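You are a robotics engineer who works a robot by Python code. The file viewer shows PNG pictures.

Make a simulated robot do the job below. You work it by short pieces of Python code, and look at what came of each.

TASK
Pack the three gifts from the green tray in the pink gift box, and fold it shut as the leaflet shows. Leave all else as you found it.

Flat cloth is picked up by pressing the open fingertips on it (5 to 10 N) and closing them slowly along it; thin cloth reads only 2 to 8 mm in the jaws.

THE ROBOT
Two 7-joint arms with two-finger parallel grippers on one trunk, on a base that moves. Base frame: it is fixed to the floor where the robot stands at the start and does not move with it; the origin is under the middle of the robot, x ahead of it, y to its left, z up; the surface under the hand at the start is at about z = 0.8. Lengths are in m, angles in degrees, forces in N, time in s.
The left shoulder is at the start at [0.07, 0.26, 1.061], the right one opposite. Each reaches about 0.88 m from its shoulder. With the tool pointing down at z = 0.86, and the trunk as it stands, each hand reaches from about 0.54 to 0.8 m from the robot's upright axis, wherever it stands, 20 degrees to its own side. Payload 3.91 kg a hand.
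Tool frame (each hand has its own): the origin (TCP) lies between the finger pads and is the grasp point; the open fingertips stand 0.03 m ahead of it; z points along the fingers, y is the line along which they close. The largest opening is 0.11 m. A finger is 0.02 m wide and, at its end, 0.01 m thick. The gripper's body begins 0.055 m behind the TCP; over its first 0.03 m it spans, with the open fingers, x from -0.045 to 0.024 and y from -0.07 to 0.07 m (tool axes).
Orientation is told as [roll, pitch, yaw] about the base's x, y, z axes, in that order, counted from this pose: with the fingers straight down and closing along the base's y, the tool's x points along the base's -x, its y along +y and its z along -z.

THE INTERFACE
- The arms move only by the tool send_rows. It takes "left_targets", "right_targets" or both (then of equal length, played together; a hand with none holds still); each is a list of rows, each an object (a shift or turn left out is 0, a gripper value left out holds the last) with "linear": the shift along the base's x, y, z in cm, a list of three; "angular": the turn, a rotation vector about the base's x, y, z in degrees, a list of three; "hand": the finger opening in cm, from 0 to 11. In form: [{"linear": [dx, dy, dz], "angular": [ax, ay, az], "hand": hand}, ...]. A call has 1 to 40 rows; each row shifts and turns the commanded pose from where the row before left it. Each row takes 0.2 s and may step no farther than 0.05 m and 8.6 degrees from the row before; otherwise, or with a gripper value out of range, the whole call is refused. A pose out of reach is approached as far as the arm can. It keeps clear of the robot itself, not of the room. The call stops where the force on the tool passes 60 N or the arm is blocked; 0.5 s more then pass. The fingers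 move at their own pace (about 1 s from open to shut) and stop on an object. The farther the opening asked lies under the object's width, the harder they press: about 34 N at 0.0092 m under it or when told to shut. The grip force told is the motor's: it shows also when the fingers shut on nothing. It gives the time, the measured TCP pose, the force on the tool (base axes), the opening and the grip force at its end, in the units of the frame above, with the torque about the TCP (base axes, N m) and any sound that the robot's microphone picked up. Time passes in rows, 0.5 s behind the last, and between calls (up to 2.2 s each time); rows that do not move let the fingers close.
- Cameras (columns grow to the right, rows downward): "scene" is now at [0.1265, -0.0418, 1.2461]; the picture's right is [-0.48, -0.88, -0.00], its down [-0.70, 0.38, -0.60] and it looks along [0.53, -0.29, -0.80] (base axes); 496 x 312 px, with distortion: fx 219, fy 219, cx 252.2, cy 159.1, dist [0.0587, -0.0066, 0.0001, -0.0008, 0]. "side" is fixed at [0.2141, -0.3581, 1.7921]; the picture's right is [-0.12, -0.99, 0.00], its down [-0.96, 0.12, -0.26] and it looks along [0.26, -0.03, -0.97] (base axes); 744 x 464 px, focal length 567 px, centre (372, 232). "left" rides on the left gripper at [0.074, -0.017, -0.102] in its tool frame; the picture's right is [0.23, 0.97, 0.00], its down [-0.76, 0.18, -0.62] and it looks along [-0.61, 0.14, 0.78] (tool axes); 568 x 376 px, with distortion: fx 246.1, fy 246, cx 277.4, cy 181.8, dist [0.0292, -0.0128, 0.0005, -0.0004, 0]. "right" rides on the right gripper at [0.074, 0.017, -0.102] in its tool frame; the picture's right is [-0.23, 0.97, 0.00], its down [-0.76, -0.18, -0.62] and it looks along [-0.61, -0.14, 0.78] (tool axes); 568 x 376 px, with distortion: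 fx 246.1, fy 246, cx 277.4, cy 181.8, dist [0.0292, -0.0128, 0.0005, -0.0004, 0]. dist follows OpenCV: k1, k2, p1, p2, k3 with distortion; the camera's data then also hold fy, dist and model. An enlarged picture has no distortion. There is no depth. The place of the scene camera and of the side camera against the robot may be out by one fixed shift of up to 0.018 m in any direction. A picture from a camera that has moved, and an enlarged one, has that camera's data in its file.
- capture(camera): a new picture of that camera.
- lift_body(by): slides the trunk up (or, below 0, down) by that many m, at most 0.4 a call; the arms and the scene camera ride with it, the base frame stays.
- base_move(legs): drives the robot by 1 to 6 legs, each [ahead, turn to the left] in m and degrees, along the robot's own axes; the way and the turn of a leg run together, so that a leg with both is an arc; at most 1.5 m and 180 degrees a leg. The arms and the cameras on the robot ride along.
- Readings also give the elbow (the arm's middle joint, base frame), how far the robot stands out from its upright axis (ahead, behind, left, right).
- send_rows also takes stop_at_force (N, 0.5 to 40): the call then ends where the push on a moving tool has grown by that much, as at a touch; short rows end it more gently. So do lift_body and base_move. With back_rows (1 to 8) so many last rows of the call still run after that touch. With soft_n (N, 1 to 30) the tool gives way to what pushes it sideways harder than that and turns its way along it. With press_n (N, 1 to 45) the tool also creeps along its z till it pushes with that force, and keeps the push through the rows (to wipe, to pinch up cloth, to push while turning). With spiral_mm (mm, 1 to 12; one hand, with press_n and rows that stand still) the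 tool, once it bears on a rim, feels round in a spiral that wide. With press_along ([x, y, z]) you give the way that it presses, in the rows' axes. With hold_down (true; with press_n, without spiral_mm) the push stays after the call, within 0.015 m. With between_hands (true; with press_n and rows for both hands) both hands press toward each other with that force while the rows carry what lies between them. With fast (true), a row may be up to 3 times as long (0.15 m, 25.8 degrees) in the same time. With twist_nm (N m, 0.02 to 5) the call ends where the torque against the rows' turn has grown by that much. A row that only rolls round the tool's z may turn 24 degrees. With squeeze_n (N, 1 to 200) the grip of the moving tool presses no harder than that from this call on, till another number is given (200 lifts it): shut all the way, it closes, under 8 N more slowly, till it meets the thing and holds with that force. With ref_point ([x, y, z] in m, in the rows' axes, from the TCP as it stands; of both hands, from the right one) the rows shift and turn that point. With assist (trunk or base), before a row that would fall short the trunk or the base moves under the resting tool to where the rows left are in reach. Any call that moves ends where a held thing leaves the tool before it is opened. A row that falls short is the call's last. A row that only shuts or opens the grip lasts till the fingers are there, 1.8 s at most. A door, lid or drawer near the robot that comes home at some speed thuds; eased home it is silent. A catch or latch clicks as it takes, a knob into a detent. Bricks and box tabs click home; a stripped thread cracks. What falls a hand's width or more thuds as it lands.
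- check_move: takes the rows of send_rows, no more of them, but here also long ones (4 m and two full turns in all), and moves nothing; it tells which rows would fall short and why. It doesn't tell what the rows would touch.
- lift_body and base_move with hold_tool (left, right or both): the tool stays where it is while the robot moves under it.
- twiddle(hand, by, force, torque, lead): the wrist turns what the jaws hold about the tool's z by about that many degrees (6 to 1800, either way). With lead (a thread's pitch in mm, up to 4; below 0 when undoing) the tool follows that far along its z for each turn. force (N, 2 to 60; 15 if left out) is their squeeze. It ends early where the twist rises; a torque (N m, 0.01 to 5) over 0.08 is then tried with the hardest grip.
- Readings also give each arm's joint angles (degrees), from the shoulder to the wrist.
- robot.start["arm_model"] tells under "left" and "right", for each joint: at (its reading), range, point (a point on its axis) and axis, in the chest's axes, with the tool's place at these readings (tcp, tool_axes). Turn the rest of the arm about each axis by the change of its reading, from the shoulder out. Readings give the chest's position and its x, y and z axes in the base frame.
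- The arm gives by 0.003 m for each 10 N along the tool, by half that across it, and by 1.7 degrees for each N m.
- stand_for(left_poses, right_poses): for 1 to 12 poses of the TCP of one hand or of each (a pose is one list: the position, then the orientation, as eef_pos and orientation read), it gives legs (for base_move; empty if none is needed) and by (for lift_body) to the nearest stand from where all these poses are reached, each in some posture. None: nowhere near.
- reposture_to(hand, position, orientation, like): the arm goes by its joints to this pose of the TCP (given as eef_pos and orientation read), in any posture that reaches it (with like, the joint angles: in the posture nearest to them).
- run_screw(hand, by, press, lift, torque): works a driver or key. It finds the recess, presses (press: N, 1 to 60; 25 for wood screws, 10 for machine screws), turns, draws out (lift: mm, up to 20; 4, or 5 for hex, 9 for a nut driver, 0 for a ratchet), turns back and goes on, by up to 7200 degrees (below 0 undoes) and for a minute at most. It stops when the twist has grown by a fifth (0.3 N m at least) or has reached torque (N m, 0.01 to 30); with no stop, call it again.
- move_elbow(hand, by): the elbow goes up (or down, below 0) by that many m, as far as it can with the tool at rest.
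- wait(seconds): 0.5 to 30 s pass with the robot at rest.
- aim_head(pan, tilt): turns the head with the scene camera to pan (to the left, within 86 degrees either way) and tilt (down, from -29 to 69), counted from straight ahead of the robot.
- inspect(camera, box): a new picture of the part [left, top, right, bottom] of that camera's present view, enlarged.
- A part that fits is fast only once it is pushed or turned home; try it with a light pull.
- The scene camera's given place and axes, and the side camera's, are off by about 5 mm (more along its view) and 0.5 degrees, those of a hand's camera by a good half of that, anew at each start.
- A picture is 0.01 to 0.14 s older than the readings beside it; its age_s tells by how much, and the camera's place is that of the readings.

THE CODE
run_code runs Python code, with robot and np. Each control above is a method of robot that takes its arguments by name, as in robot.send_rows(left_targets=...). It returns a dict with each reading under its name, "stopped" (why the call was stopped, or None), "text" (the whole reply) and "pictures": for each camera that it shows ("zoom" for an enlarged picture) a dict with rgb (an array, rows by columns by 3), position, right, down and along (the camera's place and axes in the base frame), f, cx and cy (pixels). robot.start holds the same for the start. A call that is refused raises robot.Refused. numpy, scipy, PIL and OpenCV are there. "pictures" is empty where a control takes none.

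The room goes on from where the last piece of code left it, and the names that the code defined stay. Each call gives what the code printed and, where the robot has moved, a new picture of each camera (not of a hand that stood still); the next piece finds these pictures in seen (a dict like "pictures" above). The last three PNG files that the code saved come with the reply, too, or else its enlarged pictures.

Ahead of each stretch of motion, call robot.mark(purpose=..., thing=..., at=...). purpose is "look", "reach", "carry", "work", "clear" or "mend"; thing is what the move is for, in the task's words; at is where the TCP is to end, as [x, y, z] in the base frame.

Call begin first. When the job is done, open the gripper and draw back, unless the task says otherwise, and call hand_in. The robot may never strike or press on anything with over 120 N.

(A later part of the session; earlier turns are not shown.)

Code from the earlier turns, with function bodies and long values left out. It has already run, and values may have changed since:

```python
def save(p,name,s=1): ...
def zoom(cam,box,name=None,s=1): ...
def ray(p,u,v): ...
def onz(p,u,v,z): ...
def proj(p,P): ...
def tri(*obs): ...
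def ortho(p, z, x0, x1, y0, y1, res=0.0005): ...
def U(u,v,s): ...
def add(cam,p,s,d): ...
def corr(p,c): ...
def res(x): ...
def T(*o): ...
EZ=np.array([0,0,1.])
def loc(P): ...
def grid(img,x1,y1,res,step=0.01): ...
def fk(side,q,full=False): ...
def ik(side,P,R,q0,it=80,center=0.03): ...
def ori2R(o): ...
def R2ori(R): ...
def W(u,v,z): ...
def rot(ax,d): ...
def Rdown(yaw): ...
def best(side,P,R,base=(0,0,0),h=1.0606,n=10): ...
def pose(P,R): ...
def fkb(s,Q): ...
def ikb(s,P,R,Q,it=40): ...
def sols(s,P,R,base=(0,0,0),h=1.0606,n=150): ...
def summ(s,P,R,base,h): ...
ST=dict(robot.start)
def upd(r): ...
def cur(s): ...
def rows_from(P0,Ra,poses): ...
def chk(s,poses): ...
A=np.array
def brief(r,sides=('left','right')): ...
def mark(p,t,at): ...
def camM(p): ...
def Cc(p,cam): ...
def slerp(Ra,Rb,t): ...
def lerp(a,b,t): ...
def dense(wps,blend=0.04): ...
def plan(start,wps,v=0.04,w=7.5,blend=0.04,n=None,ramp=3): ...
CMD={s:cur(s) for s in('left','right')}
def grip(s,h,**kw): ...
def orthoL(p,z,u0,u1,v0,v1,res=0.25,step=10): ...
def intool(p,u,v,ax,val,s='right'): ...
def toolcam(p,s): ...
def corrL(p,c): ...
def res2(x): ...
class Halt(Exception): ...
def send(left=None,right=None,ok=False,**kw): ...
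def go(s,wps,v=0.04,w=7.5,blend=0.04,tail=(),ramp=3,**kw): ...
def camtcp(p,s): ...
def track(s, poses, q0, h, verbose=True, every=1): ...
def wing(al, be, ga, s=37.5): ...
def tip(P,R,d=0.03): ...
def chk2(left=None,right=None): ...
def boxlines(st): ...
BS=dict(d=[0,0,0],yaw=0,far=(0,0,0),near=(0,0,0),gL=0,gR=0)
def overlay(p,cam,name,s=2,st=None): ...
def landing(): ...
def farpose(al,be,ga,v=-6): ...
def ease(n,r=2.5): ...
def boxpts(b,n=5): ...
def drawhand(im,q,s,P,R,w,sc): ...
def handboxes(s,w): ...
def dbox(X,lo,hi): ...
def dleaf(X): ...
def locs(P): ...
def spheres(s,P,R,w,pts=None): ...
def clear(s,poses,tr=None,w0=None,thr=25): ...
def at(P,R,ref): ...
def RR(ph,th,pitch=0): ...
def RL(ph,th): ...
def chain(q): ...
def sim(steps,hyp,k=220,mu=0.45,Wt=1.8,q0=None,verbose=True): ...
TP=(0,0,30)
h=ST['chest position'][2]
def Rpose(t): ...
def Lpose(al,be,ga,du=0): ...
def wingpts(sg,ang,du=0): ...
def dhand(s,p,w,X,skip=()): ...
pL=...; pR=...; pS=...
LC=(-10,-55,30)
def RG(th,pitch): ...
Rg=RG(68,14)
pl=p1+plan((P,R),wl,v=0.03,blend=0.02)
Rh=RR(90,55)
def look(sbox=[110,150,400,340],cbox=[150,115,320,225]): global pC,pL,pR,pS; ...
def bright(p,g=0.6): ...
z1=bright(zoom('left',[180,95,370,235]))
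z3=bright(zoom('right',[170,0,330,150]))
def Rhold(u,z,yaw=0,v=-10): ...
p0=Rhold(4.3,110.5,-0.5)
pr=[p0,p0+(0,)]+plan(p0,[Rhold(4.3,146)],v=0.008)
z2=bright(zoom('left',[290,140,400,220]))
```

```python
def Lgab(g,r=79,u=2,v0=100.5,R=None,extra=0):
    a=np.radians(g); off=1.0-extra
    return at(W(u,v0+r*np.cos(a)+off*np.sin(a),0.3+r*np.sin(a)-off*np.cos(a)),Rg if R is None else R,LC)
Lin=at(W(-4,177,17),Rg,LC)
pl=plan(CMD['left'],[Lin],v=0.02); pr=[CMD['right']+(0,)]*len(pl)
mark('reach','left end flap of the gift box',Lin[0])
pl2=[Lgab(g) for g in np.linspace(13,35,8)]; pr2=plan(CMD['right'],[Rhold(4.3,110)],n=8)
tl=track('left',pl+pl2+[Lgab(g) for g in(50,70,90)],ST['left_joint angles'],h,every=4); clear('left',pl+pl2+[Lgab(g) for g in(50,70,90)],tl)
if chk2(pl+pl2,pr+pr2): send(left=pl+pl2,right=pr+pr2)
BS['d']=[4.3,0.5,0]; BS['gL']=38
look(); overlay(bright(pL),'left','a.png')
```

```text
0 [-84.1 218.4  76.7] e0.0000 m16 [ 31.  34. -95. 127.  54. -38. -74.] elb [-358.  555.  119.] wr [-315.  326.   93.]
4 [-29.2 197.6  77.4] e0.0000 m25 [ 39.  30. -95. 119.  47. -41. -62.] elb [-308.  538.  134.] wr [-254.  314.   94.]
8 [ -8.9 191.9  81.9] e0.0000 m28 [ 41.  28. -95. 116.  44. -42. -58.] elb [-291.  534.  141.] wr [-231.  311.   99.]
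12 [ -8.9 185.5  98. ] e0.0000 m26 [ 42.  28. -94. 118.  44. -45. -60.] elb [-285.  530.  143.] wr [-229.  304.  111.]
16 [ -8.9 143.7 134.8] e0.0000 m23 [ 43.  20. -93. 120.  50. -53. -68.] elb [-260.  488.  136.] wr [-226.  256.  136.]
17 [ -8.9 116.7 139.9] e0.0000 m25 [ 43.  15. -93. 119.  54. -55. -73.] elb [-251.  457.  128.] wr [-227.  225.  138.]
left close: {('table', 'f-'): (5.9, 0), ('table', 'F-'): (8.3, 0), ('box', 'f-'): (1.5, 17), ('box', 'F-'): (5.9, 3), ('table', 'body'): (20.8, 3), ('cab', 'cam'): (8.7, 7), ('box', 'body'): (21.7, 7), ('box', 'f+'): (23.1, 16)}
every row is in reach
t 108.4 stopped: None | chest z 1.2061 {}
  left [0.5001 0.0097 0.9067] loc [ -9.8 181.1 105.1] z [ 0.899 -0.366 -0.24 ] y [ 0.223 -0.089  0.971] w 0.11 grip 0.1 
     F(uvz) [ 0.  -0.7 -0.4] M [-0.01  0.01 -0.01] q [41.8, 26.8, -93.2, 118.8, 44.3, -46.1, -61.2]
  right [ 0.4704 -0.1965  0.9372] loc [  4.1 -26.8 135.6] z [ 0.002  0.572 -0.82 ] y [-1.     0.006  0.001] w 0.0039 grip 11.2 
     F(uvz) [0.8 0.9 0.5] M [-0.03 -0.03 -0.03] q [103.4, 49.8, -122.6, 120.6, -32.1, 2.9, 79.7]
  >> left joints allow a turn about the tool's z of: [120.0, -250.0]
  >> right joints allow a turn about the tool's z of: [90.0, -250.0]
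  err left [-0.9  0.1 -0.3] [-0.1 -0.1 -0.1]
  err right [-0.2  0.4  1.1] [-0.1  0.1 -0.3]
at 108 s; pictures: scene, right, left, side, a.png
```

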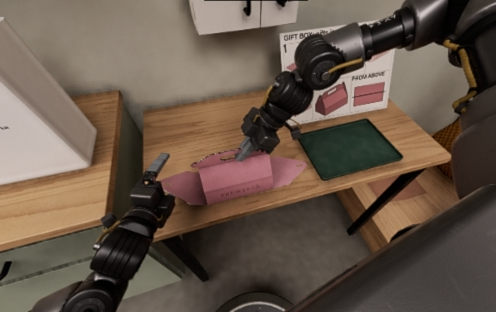

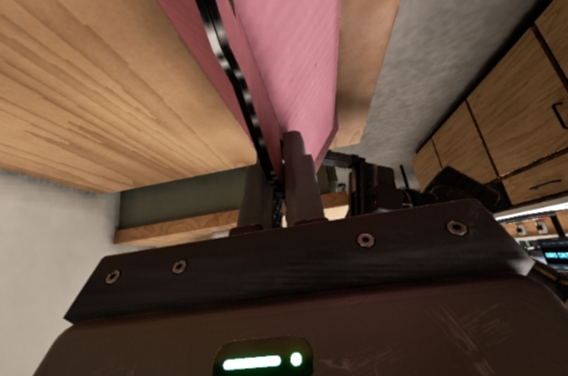

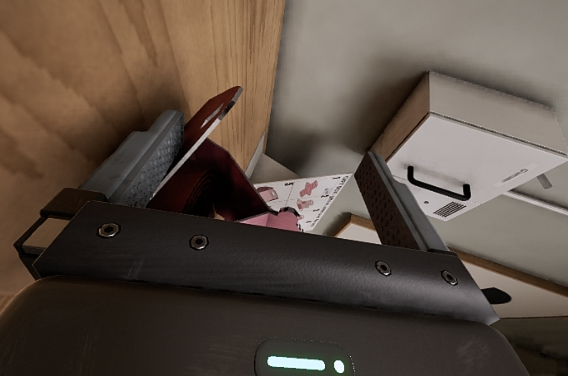

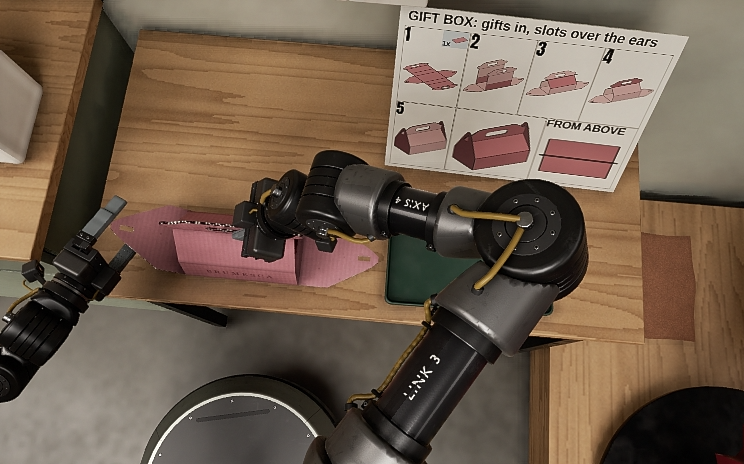

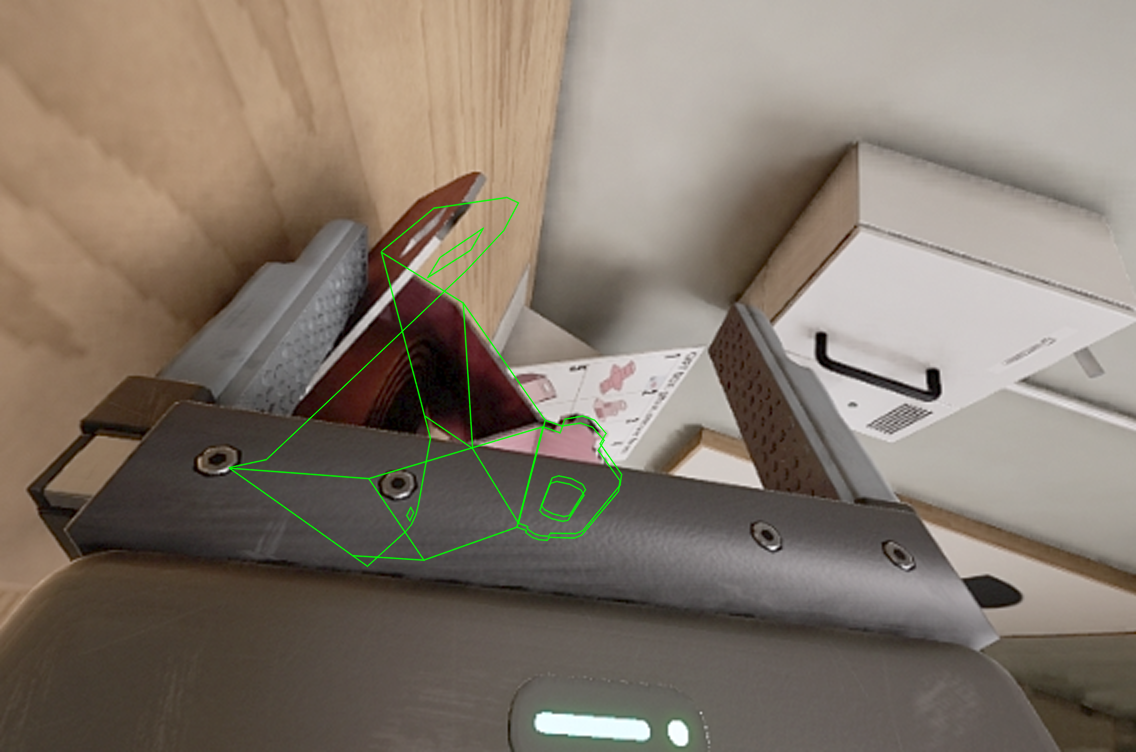

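```python
es=ease(14,2.5)
pl=[Lgab(35+39*e,u=2) for e in es]; pr=[Rhold(4.5,110-14*e) for e in es]
mark('work','fold the left end flap up to the ears',pl[-1][0])
send(left=pl+[pl[-1]]*2,right=pr+[pr[-1]]*2)
def shape(hc,du=0):
    # wall and roof angles for a handle crease hc high and du off the middle
    out=[]
    for sg in(1,-1):
        dx=57-sg*du; dz=hc-1; d=np.hypot(dx,dz); be=180-np.degrees(np.arccos(np.clip((50**2+70.6**2-d*d)/(2*50*70.6),-1,1)))
        al=180-np.degrees(np.arctan2(dz,dx))-np.degrees(np.arcsin(70.6*np.sin(np.radians(be))/d)); out.append((al,be,90-al-be))
    BS['far'],BS['near']=out; return out
hc=loc(cur('right')[0])[2]-24.6-6.2; print(hc,shape(hc)); BS['gL']=74
look(); overlay(bright(pL),'left','a.png'); overlay(pC,'scene','b.png',2.3); overlay(pS,'side','c.png',1.5)
```

```text
t 112.2 stopped: None | chest z 1.2051 {}
  left [ 0.4911 -0.0319  0.9373] loc [ -9.9 138.5 135.7] z [ 0.901 -0.363 -0.239] y [ 0.221 -0.091  0.971] w 0.11 grip 0.1 
     F(uvz) [ 0.3  0.2 -0.3] M [0.03 0.03 0.02] q [41.9, 19.1, -91.6, 119.8, 49.7, -53.0, -69.9]
  right [ 0.4702 -0.1969  0.9312] loc [  3.9 -27.2 129.6] z [ 0.007  0.576 -0.817] y [-1.     0.004 -0.006] w 0.0038 grip 11.1 
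     F(uvz) [ 0.2 -1.2 17.5] M [-0.01  0.02 -0.01] q [102.9, 49.6, -123.8, 120.2, -30.6, 2.3, 78.7]
  >> left_mean force: [-0.15, 0.58, -0.14]
  >> right_mean force: [-0.62, -0.57, 18.07]
  >> left joints allow a turn about the tool's z of: [110.0, -260.0]
  >> right joints allow a turn about the tool's z of: [90.0, -250.0]
  err left [-1.   0.1 -0.8] [ 0.  -0.2 -0. ]
  err right [-0.6 -0.   9.1] [ 0.2 -0.3 -0.2]
98.8 [(np.float64(96.08947628523161), np.float64(40.98477788936307), np.float64(-47.074254174594685)), (np.float64(96.08947628523161), np.float64(40.98477788936307), np.float64(-47.074254174594685))]
at 112 s; pictures: scene, right, left, side, a.png, b.png, c.png
```

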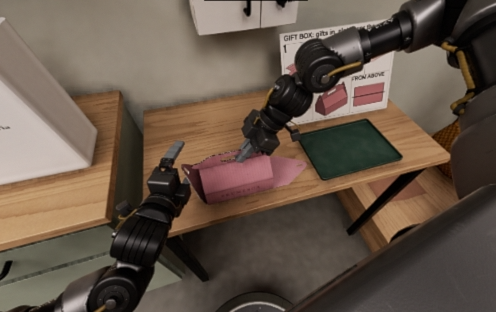

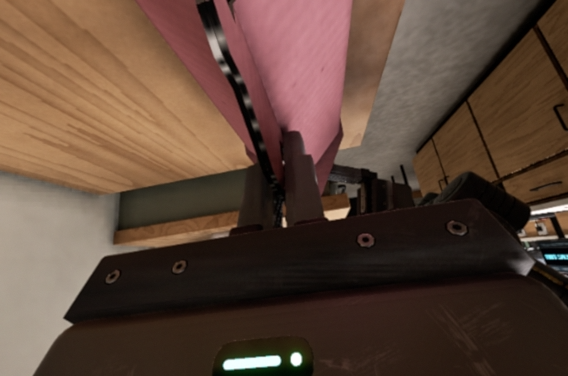

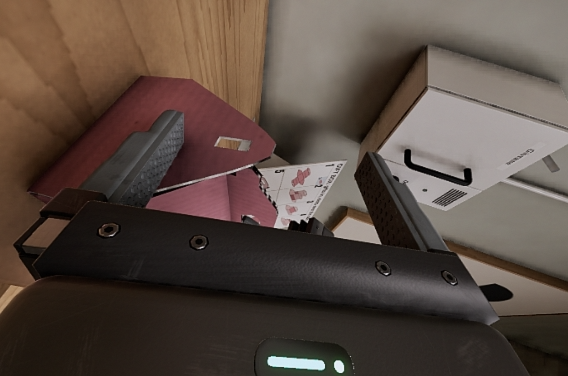

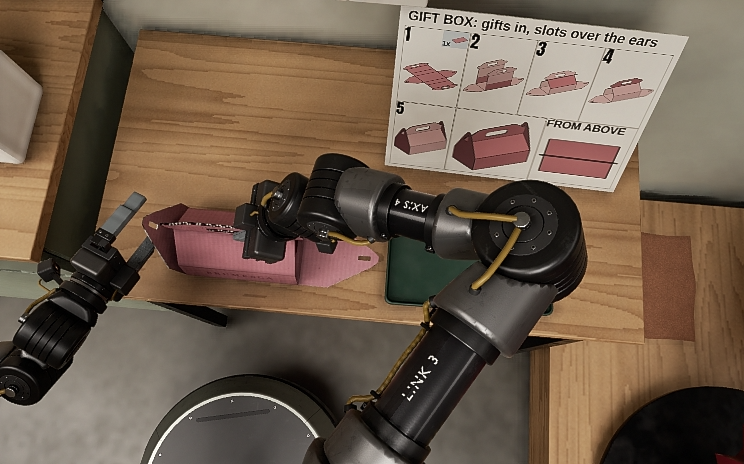

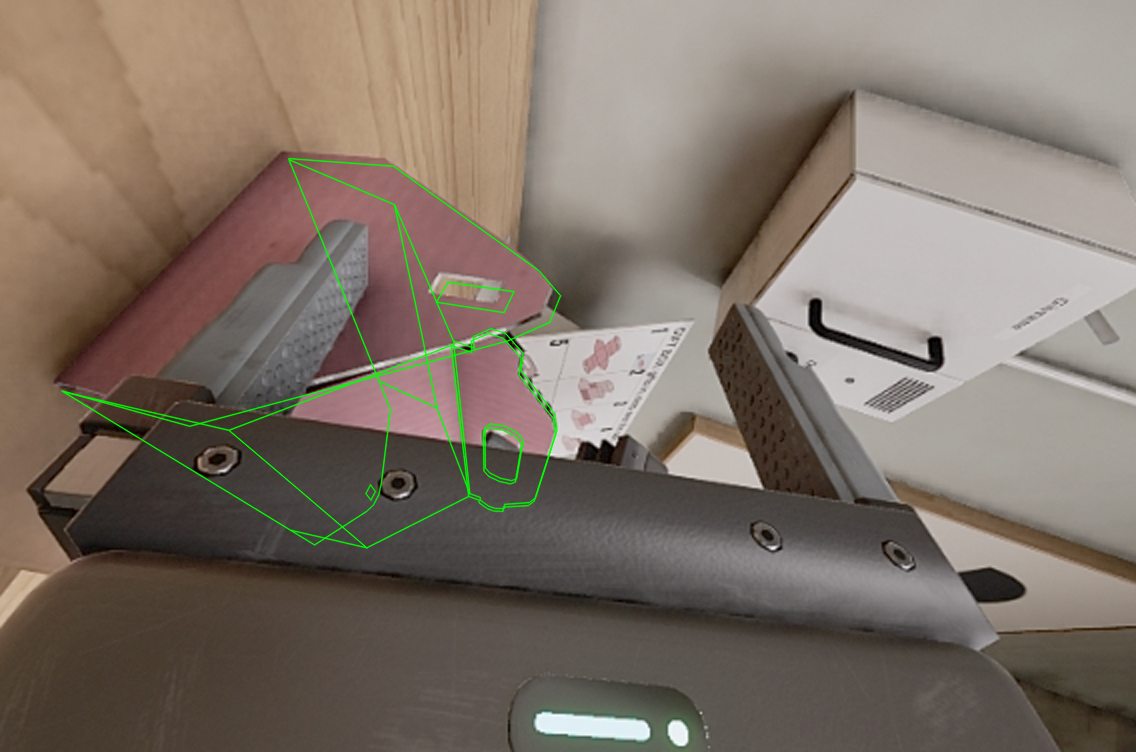

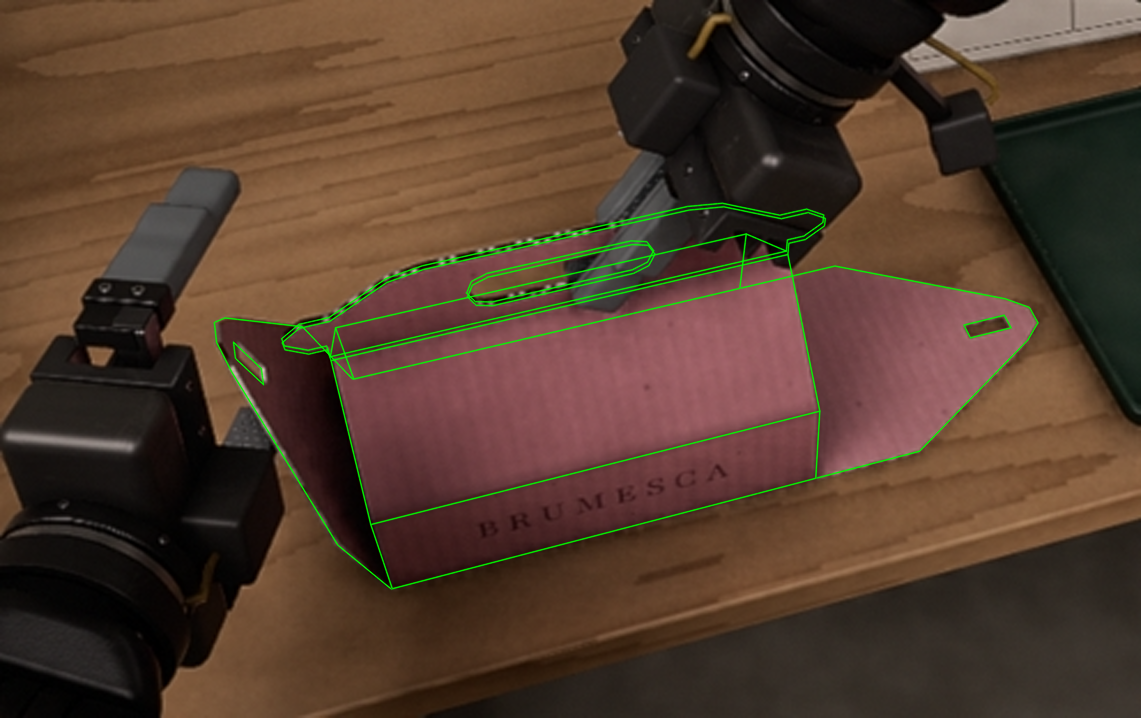

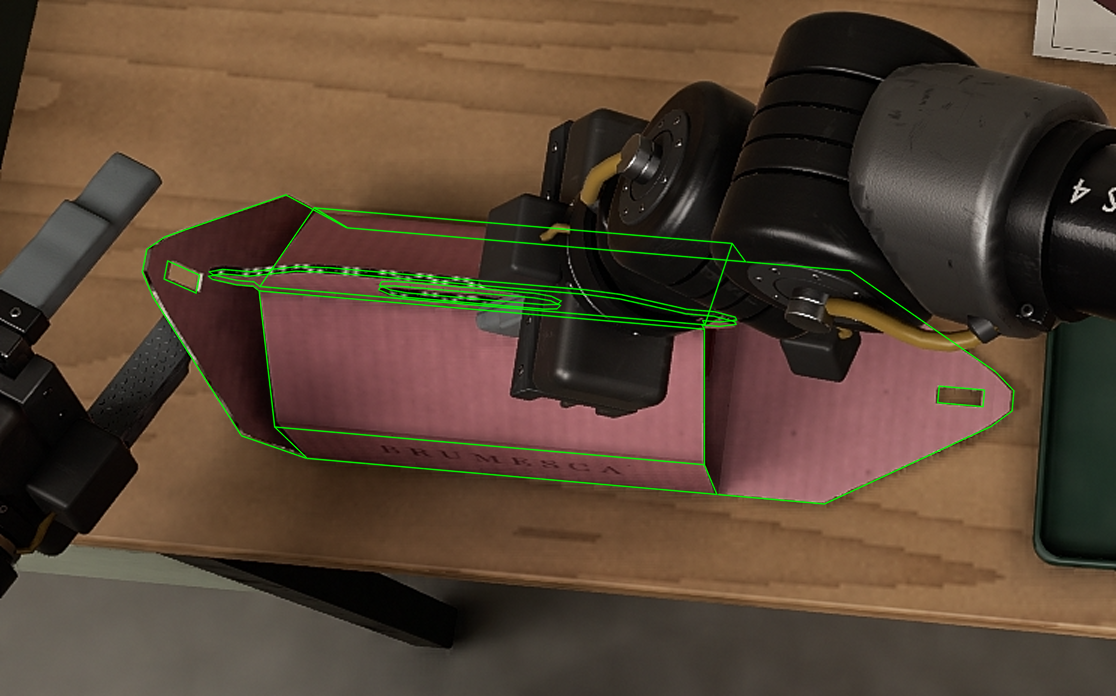

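```python
def zoomat(cam,P,hw,g=0.65):
    p=Cc(robot.capture(camera=cam)['pictures'][cam],cam); u,v=proj(p,P)[0]; H,Wd=p['rgb'].shape[:2]; hh=hw*H/Wd
    u=np.clip(u,hw,Wd-hw); v=np.clip(v,hh,H-hh)
    return bright(zoom(cam,[int(u-hw),int(v-hh),int(u+hw),int(v+hh)]),g)
E0=W(4,120,112)
za=zoomat('side',E0,45); zb=zoomat('scene',E0,28); zc=zoomat('left',E0,60)
save(za,'a.png',1.5); save(zb,'b.png',2.2); save(zc,'c.png',2)
```

```text
at 112 s; pictures: a.png, b.png, c.png
```

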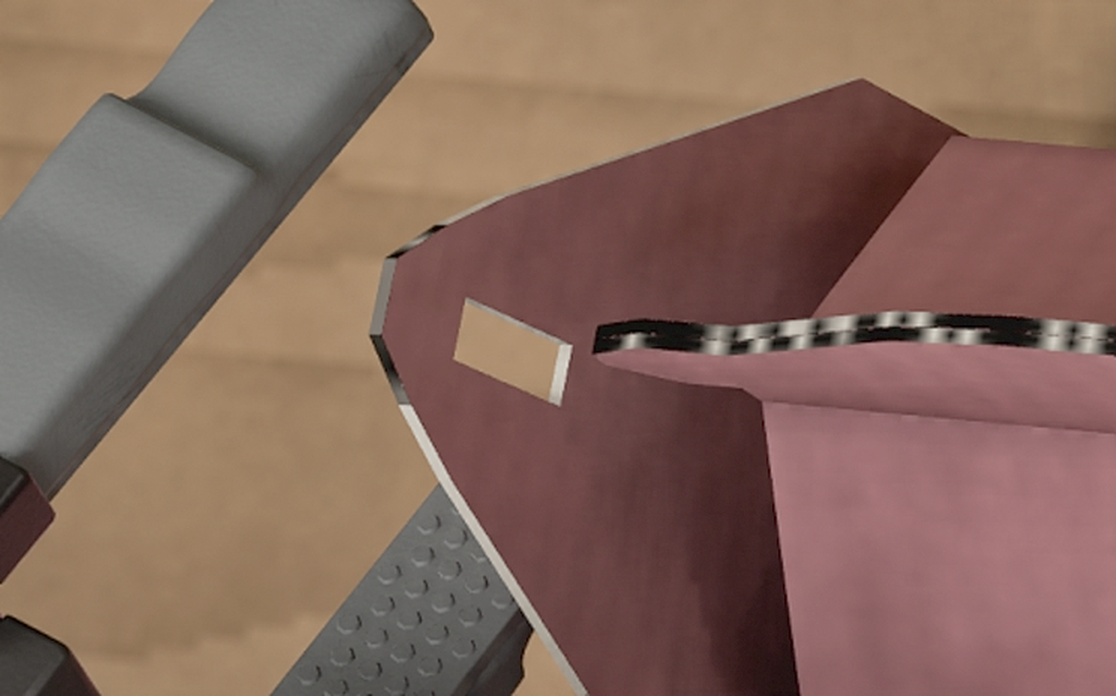

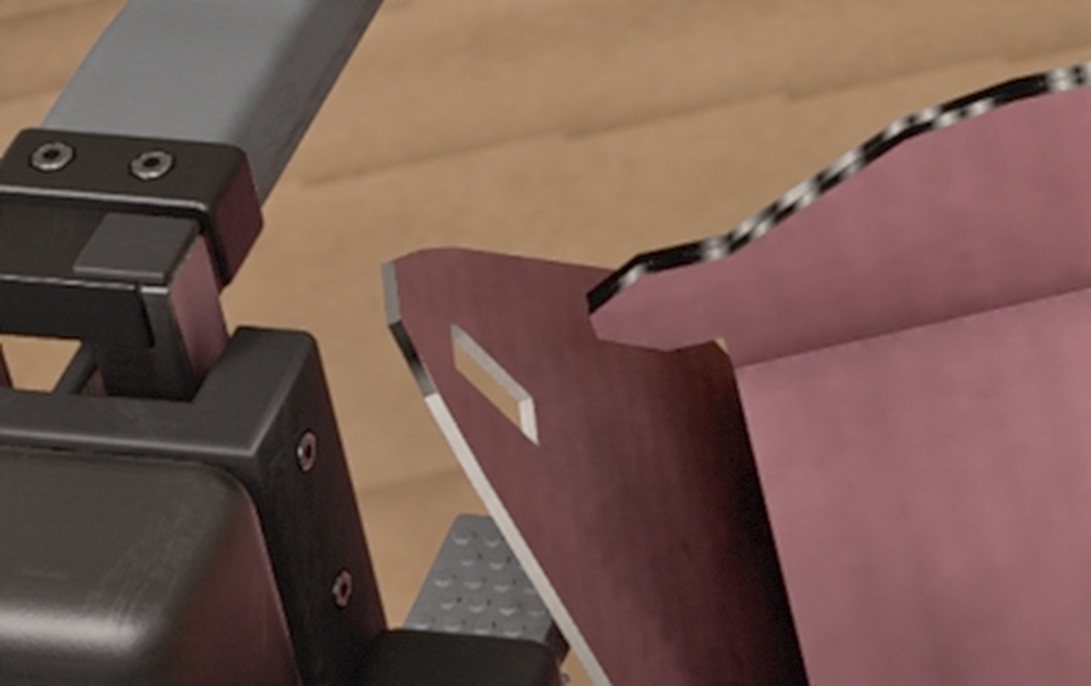

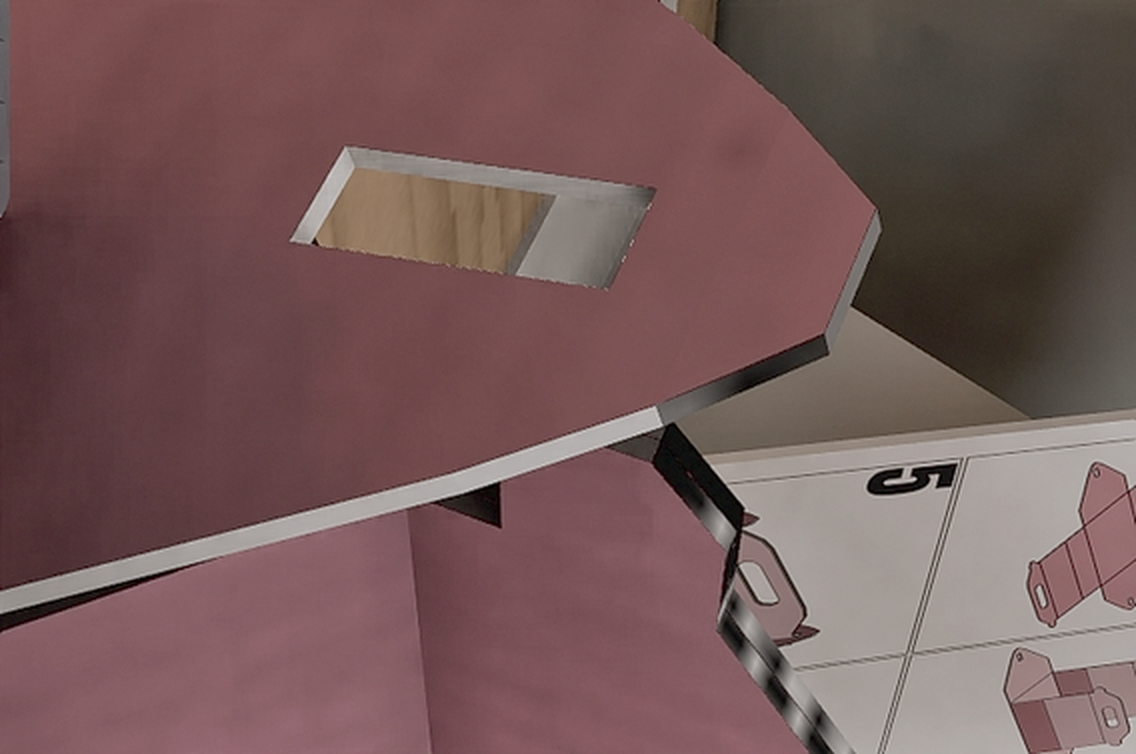

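```python
def T3(name,a=None,b=None,c=None,cam='left',v0=100.5):
    o=[]
    if a:o.append(('side',za,1.5,*a))
    if b:o.append(('scene',zb,2.2,*b))
    if c:o.append((cam,zc,2,*c))
    P,e=T(*o); l=loc(P); print(name,l,'r %.1f'%np.hypot(l[1]-v0,l[2]-0.3),'ang %.1f'%np.degrees(np.arctan2(l[2]-.3,abs(l[1]-v0))),np.round(A(e)*1000,1)); return l
T3('tip near inner',(383,335),(399,319),(829,353))
T3('tip near outer',(370,334),(388,322),(825,334))
T3('tip far outer',(385,258),(382,265),(876,209))
T3('slot bottom far inner',(572,345),(531,397),(355,167))
T3('slot bottom near inner',(561,407),(539,444))
T3('slot top far inner',(467,297),(451,323))
T3('ear tip top near',(593,354),(589,315),(654,461))
T3('ear tip top far',(597,325),(587,294),(673,424))
T3('ear top root near',(725,354),(727,255),(718,630))
T3('crease near',(762,401),(737,367))
T3('ear root near',None,(722,338),(501,528))
```

```text
tip near inner [  0.7 136.5 129.7] r 134.3 ang 74.5 [0.5 0.4 0.3]
tip near outer [  0.8 138.1 129.3] r 134.4 ang 73.8 [0.6 0.5 0.3]
tip far outer [ 10.7 138.1 129.2] r 134.3 ang 73.7 [0.4 0.4 0.3]
slot bottom far inner [  9.8 126.7  95. ] r 98.3 ang 74.5 [0.4 0.4 0.2]
slot bottom near inner [  0.5 125.9  97. ] r 100.0 ang 75.3 [0. 0.]
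slot top far inner [  9.2 132.4 116.3] r 120.3 ang 74.6 [0.2 0.2]
ear tip top near [  3.3 114.2 118.4] r 118.9 ang 83.4 [0.5 0.3 0.3]
ear tip top far [  6.8 114.2 118.6] r 119.1 ang 83.4 [0.3 0.3 0.2]
ear top root near [  3.1  94.8 124.5] r 124.3 ang 87.4 [0.4 0.4 0.2]
crease near [  2.5  98.  101.4] r 101.1 ang 88.6 [0.1 0.1]
ear root near [  3.5  98.7 107. ] r 106.7 ang 89.0 [0. 0.]
at 112 s; pictures: none, as the robot has not moved
```

```python
es=ease(6,1.5)
pl=[Lgab(74+6*e,u=3) for e in es]; pr=[Rhold(4.5+0.6*e,96-5*e) for e in es]
send(left=pl+[pl[-1]]*2,right=pr+[pr[-1]]*2)
def ends(cam='left',E=None):
    global za,zb,zc
    E=E0 if E is None else E
    za=zoomat('side',E,45); zb=zoomat('scene',E,28); zc=zoomat(cam,E,60)
    save(za,'a.png',1.5); save(zb,'b.png',2.2); save(zc,'c.png',2)
ends()
```

```text
t 113.9 stopped: None | chest z 1.205 {}
  left [ 0.4909 -0.0412  0.9391] loc [ -8.2 129.4 137.5] z [ 0.901 -0.363 -0.239] y [ 0.22  -0.092  0.971] w 0.11 grip 0.0 
     F(uvz) [ 0.2 -0.2  1. ] M [0.05 0.01 0.  ] q [41.8, 17.8, -91.3, 119.4, 50.3, -53.6, -71.0]
  right [ 0.4726 -0.1974  0.9237] loc [  6.4 -27.2 122.1] z [ 0.004  0.576 -0.817] y [-1.     0.004 -0.003] w 0.0038 grip 11.0 
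     F(uvz) [-0.4 -2.  11.8] M [ 0.1   0.01 -0.02] q [101.9, 49.4, -123.8, 119.6, -30.2, 2.1, 78.1]
  >> left_mean force: [0.44, -0.01, -0.03]
  >> right_mean force: [-0.08, -2.46, 12.65]
  >> left joints allow a turn about the tool's z of: [110.0, -260.0]
  >> right joints allow a turn about the tool's z of: [90.0, -250.0]
  err left [-0.3 -1.  -1. ] [ 0.1 -0.3 -0. ]
  err right [ 1.3 -0.   6.6] [ 0.2 -0.2 -0.2]
at 114 s; pictures: scene, right, left, side, a.png, b.png, c.png
```

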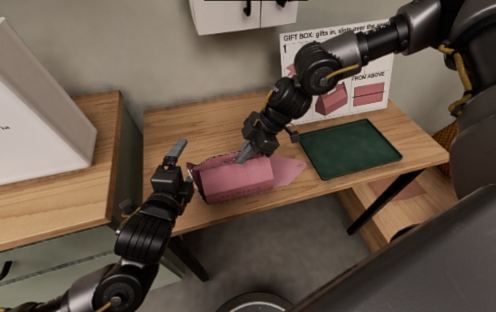

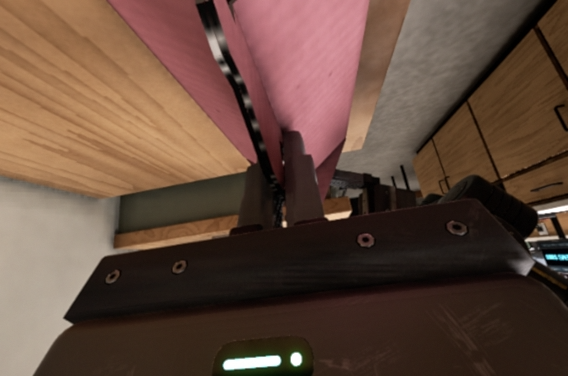

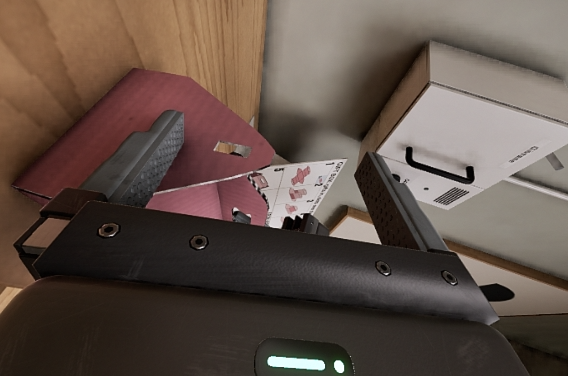

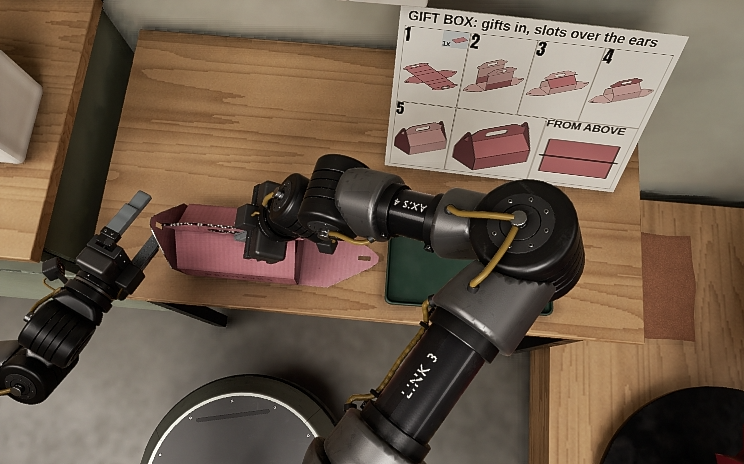

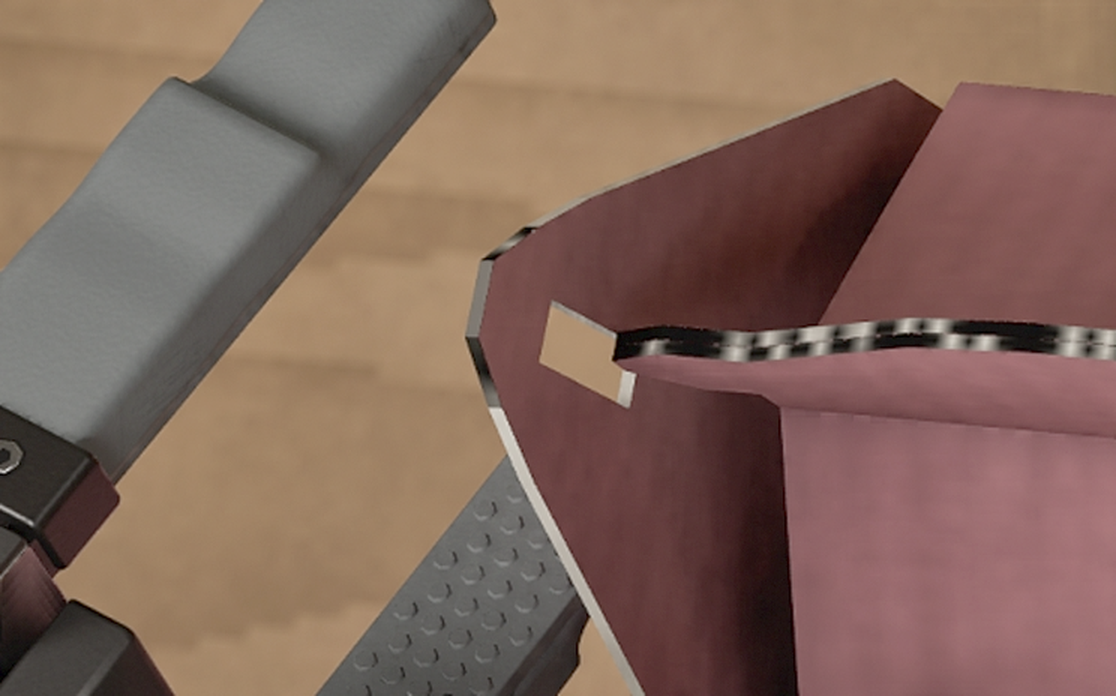

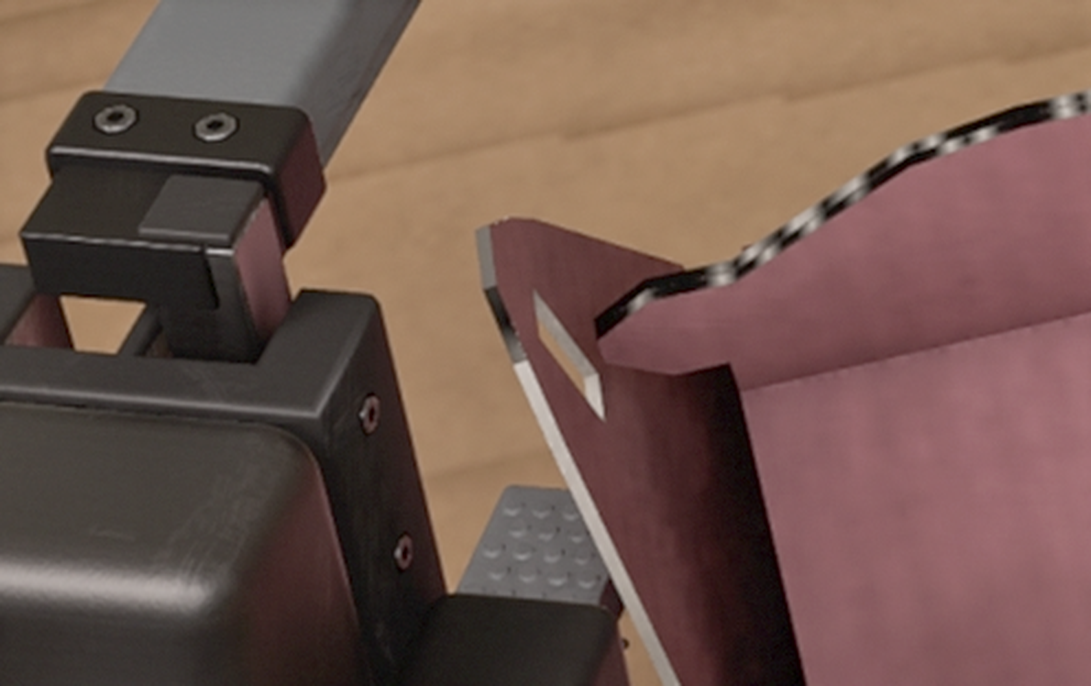

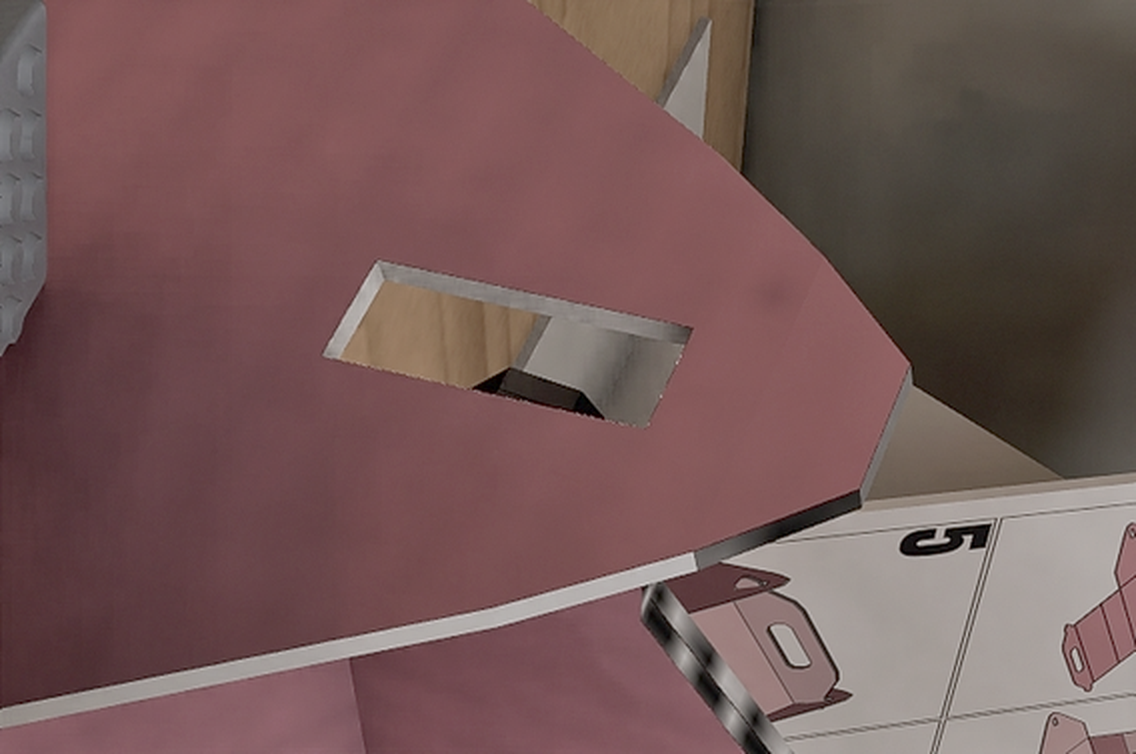

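```python
T3('tip near outer',(466,337),(483,290),(860,489))
T3('tip far outer',(481,260),(475,232),(909,361))
T3('ear tip top far',(616,333),(595,318),(582,391))
T3('ear top root near',(743,362),(734,279),(640,618))
```

```text
tip near outer [  0.4 124.7 132.1] r 134.0 ang 79.6 [0.2 0.5 0.4]
tip far outer [ 10.5 124.8 131.8] r 133.7 ang 79.5 [0.2 0.4 0.3]
ear tip top far [  7.7 114.2 111.4] r 111.9 ang 83.0 [0.5 0.7 0.5]
ear top root near [  3.9  94.8 117.5] r 117.3 ang 87.2 [0.5 0.9 0.7]
at 114 s; pictures: none, as the robot has not moved
```

```python
gs=np.linspace(80,94,10)[1:]
pl=[Lgab(g,u=3) for g in gs]; pr=[Rhold(4.9,91.5)]*len(pl)
mark('work','push the left slot over the ears',Lgab(90,u=3)[0])
send(left=pl,right=pr,stop_at_force=6,ok=True)
ends(E=W(4,108,112))
```

```text
t 116.5 stopped: stopped in row 9 (left hand): the force on the tool changed by as much as was asked; the commanded pose now lies on the row's line, as far along as the tool got | chest z 1.2055 {'heard': 'click, click'}
  left [ 0.489  -0.0565  0.9406] loc [ -6.9 114.  139. ] z [ 0.901 -0.359 -0.245] y [ 0.226 -0.096  0.969] w 0.11 grip 0.0 
     F(uvz) [0.6 0.7 0.3] M [ 0.04 -0.03  0.  ] q [40.9, 14.6, -90.8, 118.1, 52.5, -54.7, -74.6]
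  right [ 0.4726 -0.1975  0.9244] loc [  6.4 -27.3 122.8] z [ 0.007  0.576 -0.817] y [-1.     0.007 -0.004] w 0.004 grip 10.8 
     F(uvz) [-0.1 -0.8  0.9] M [-0.    0.02  0.04] q [101.9, 49.6, -123.7, 119.6, -30.2, 2.1, 77.9]
  >> left joints allow a turn about the tool's z of: [110.0, -270.0]
  >> right joints allow a turn about the tool's z of: [90.0, -250.0]
  >> heard: click, click
  >> stopped in row 9 (left hand): the force on the tool changed by as much as was asked; the commanded pose now lies on the row's line, as far along as the tool got
  err left [ 1.   2.8 -0.8] [0.4 0.1 0.2]
  err right [ 1.5 -0.1  6.8] [ 0.2 -0.2 -0.4]
at 116 s; pictures: scene, left, side, a.png, b.png, c.png
```

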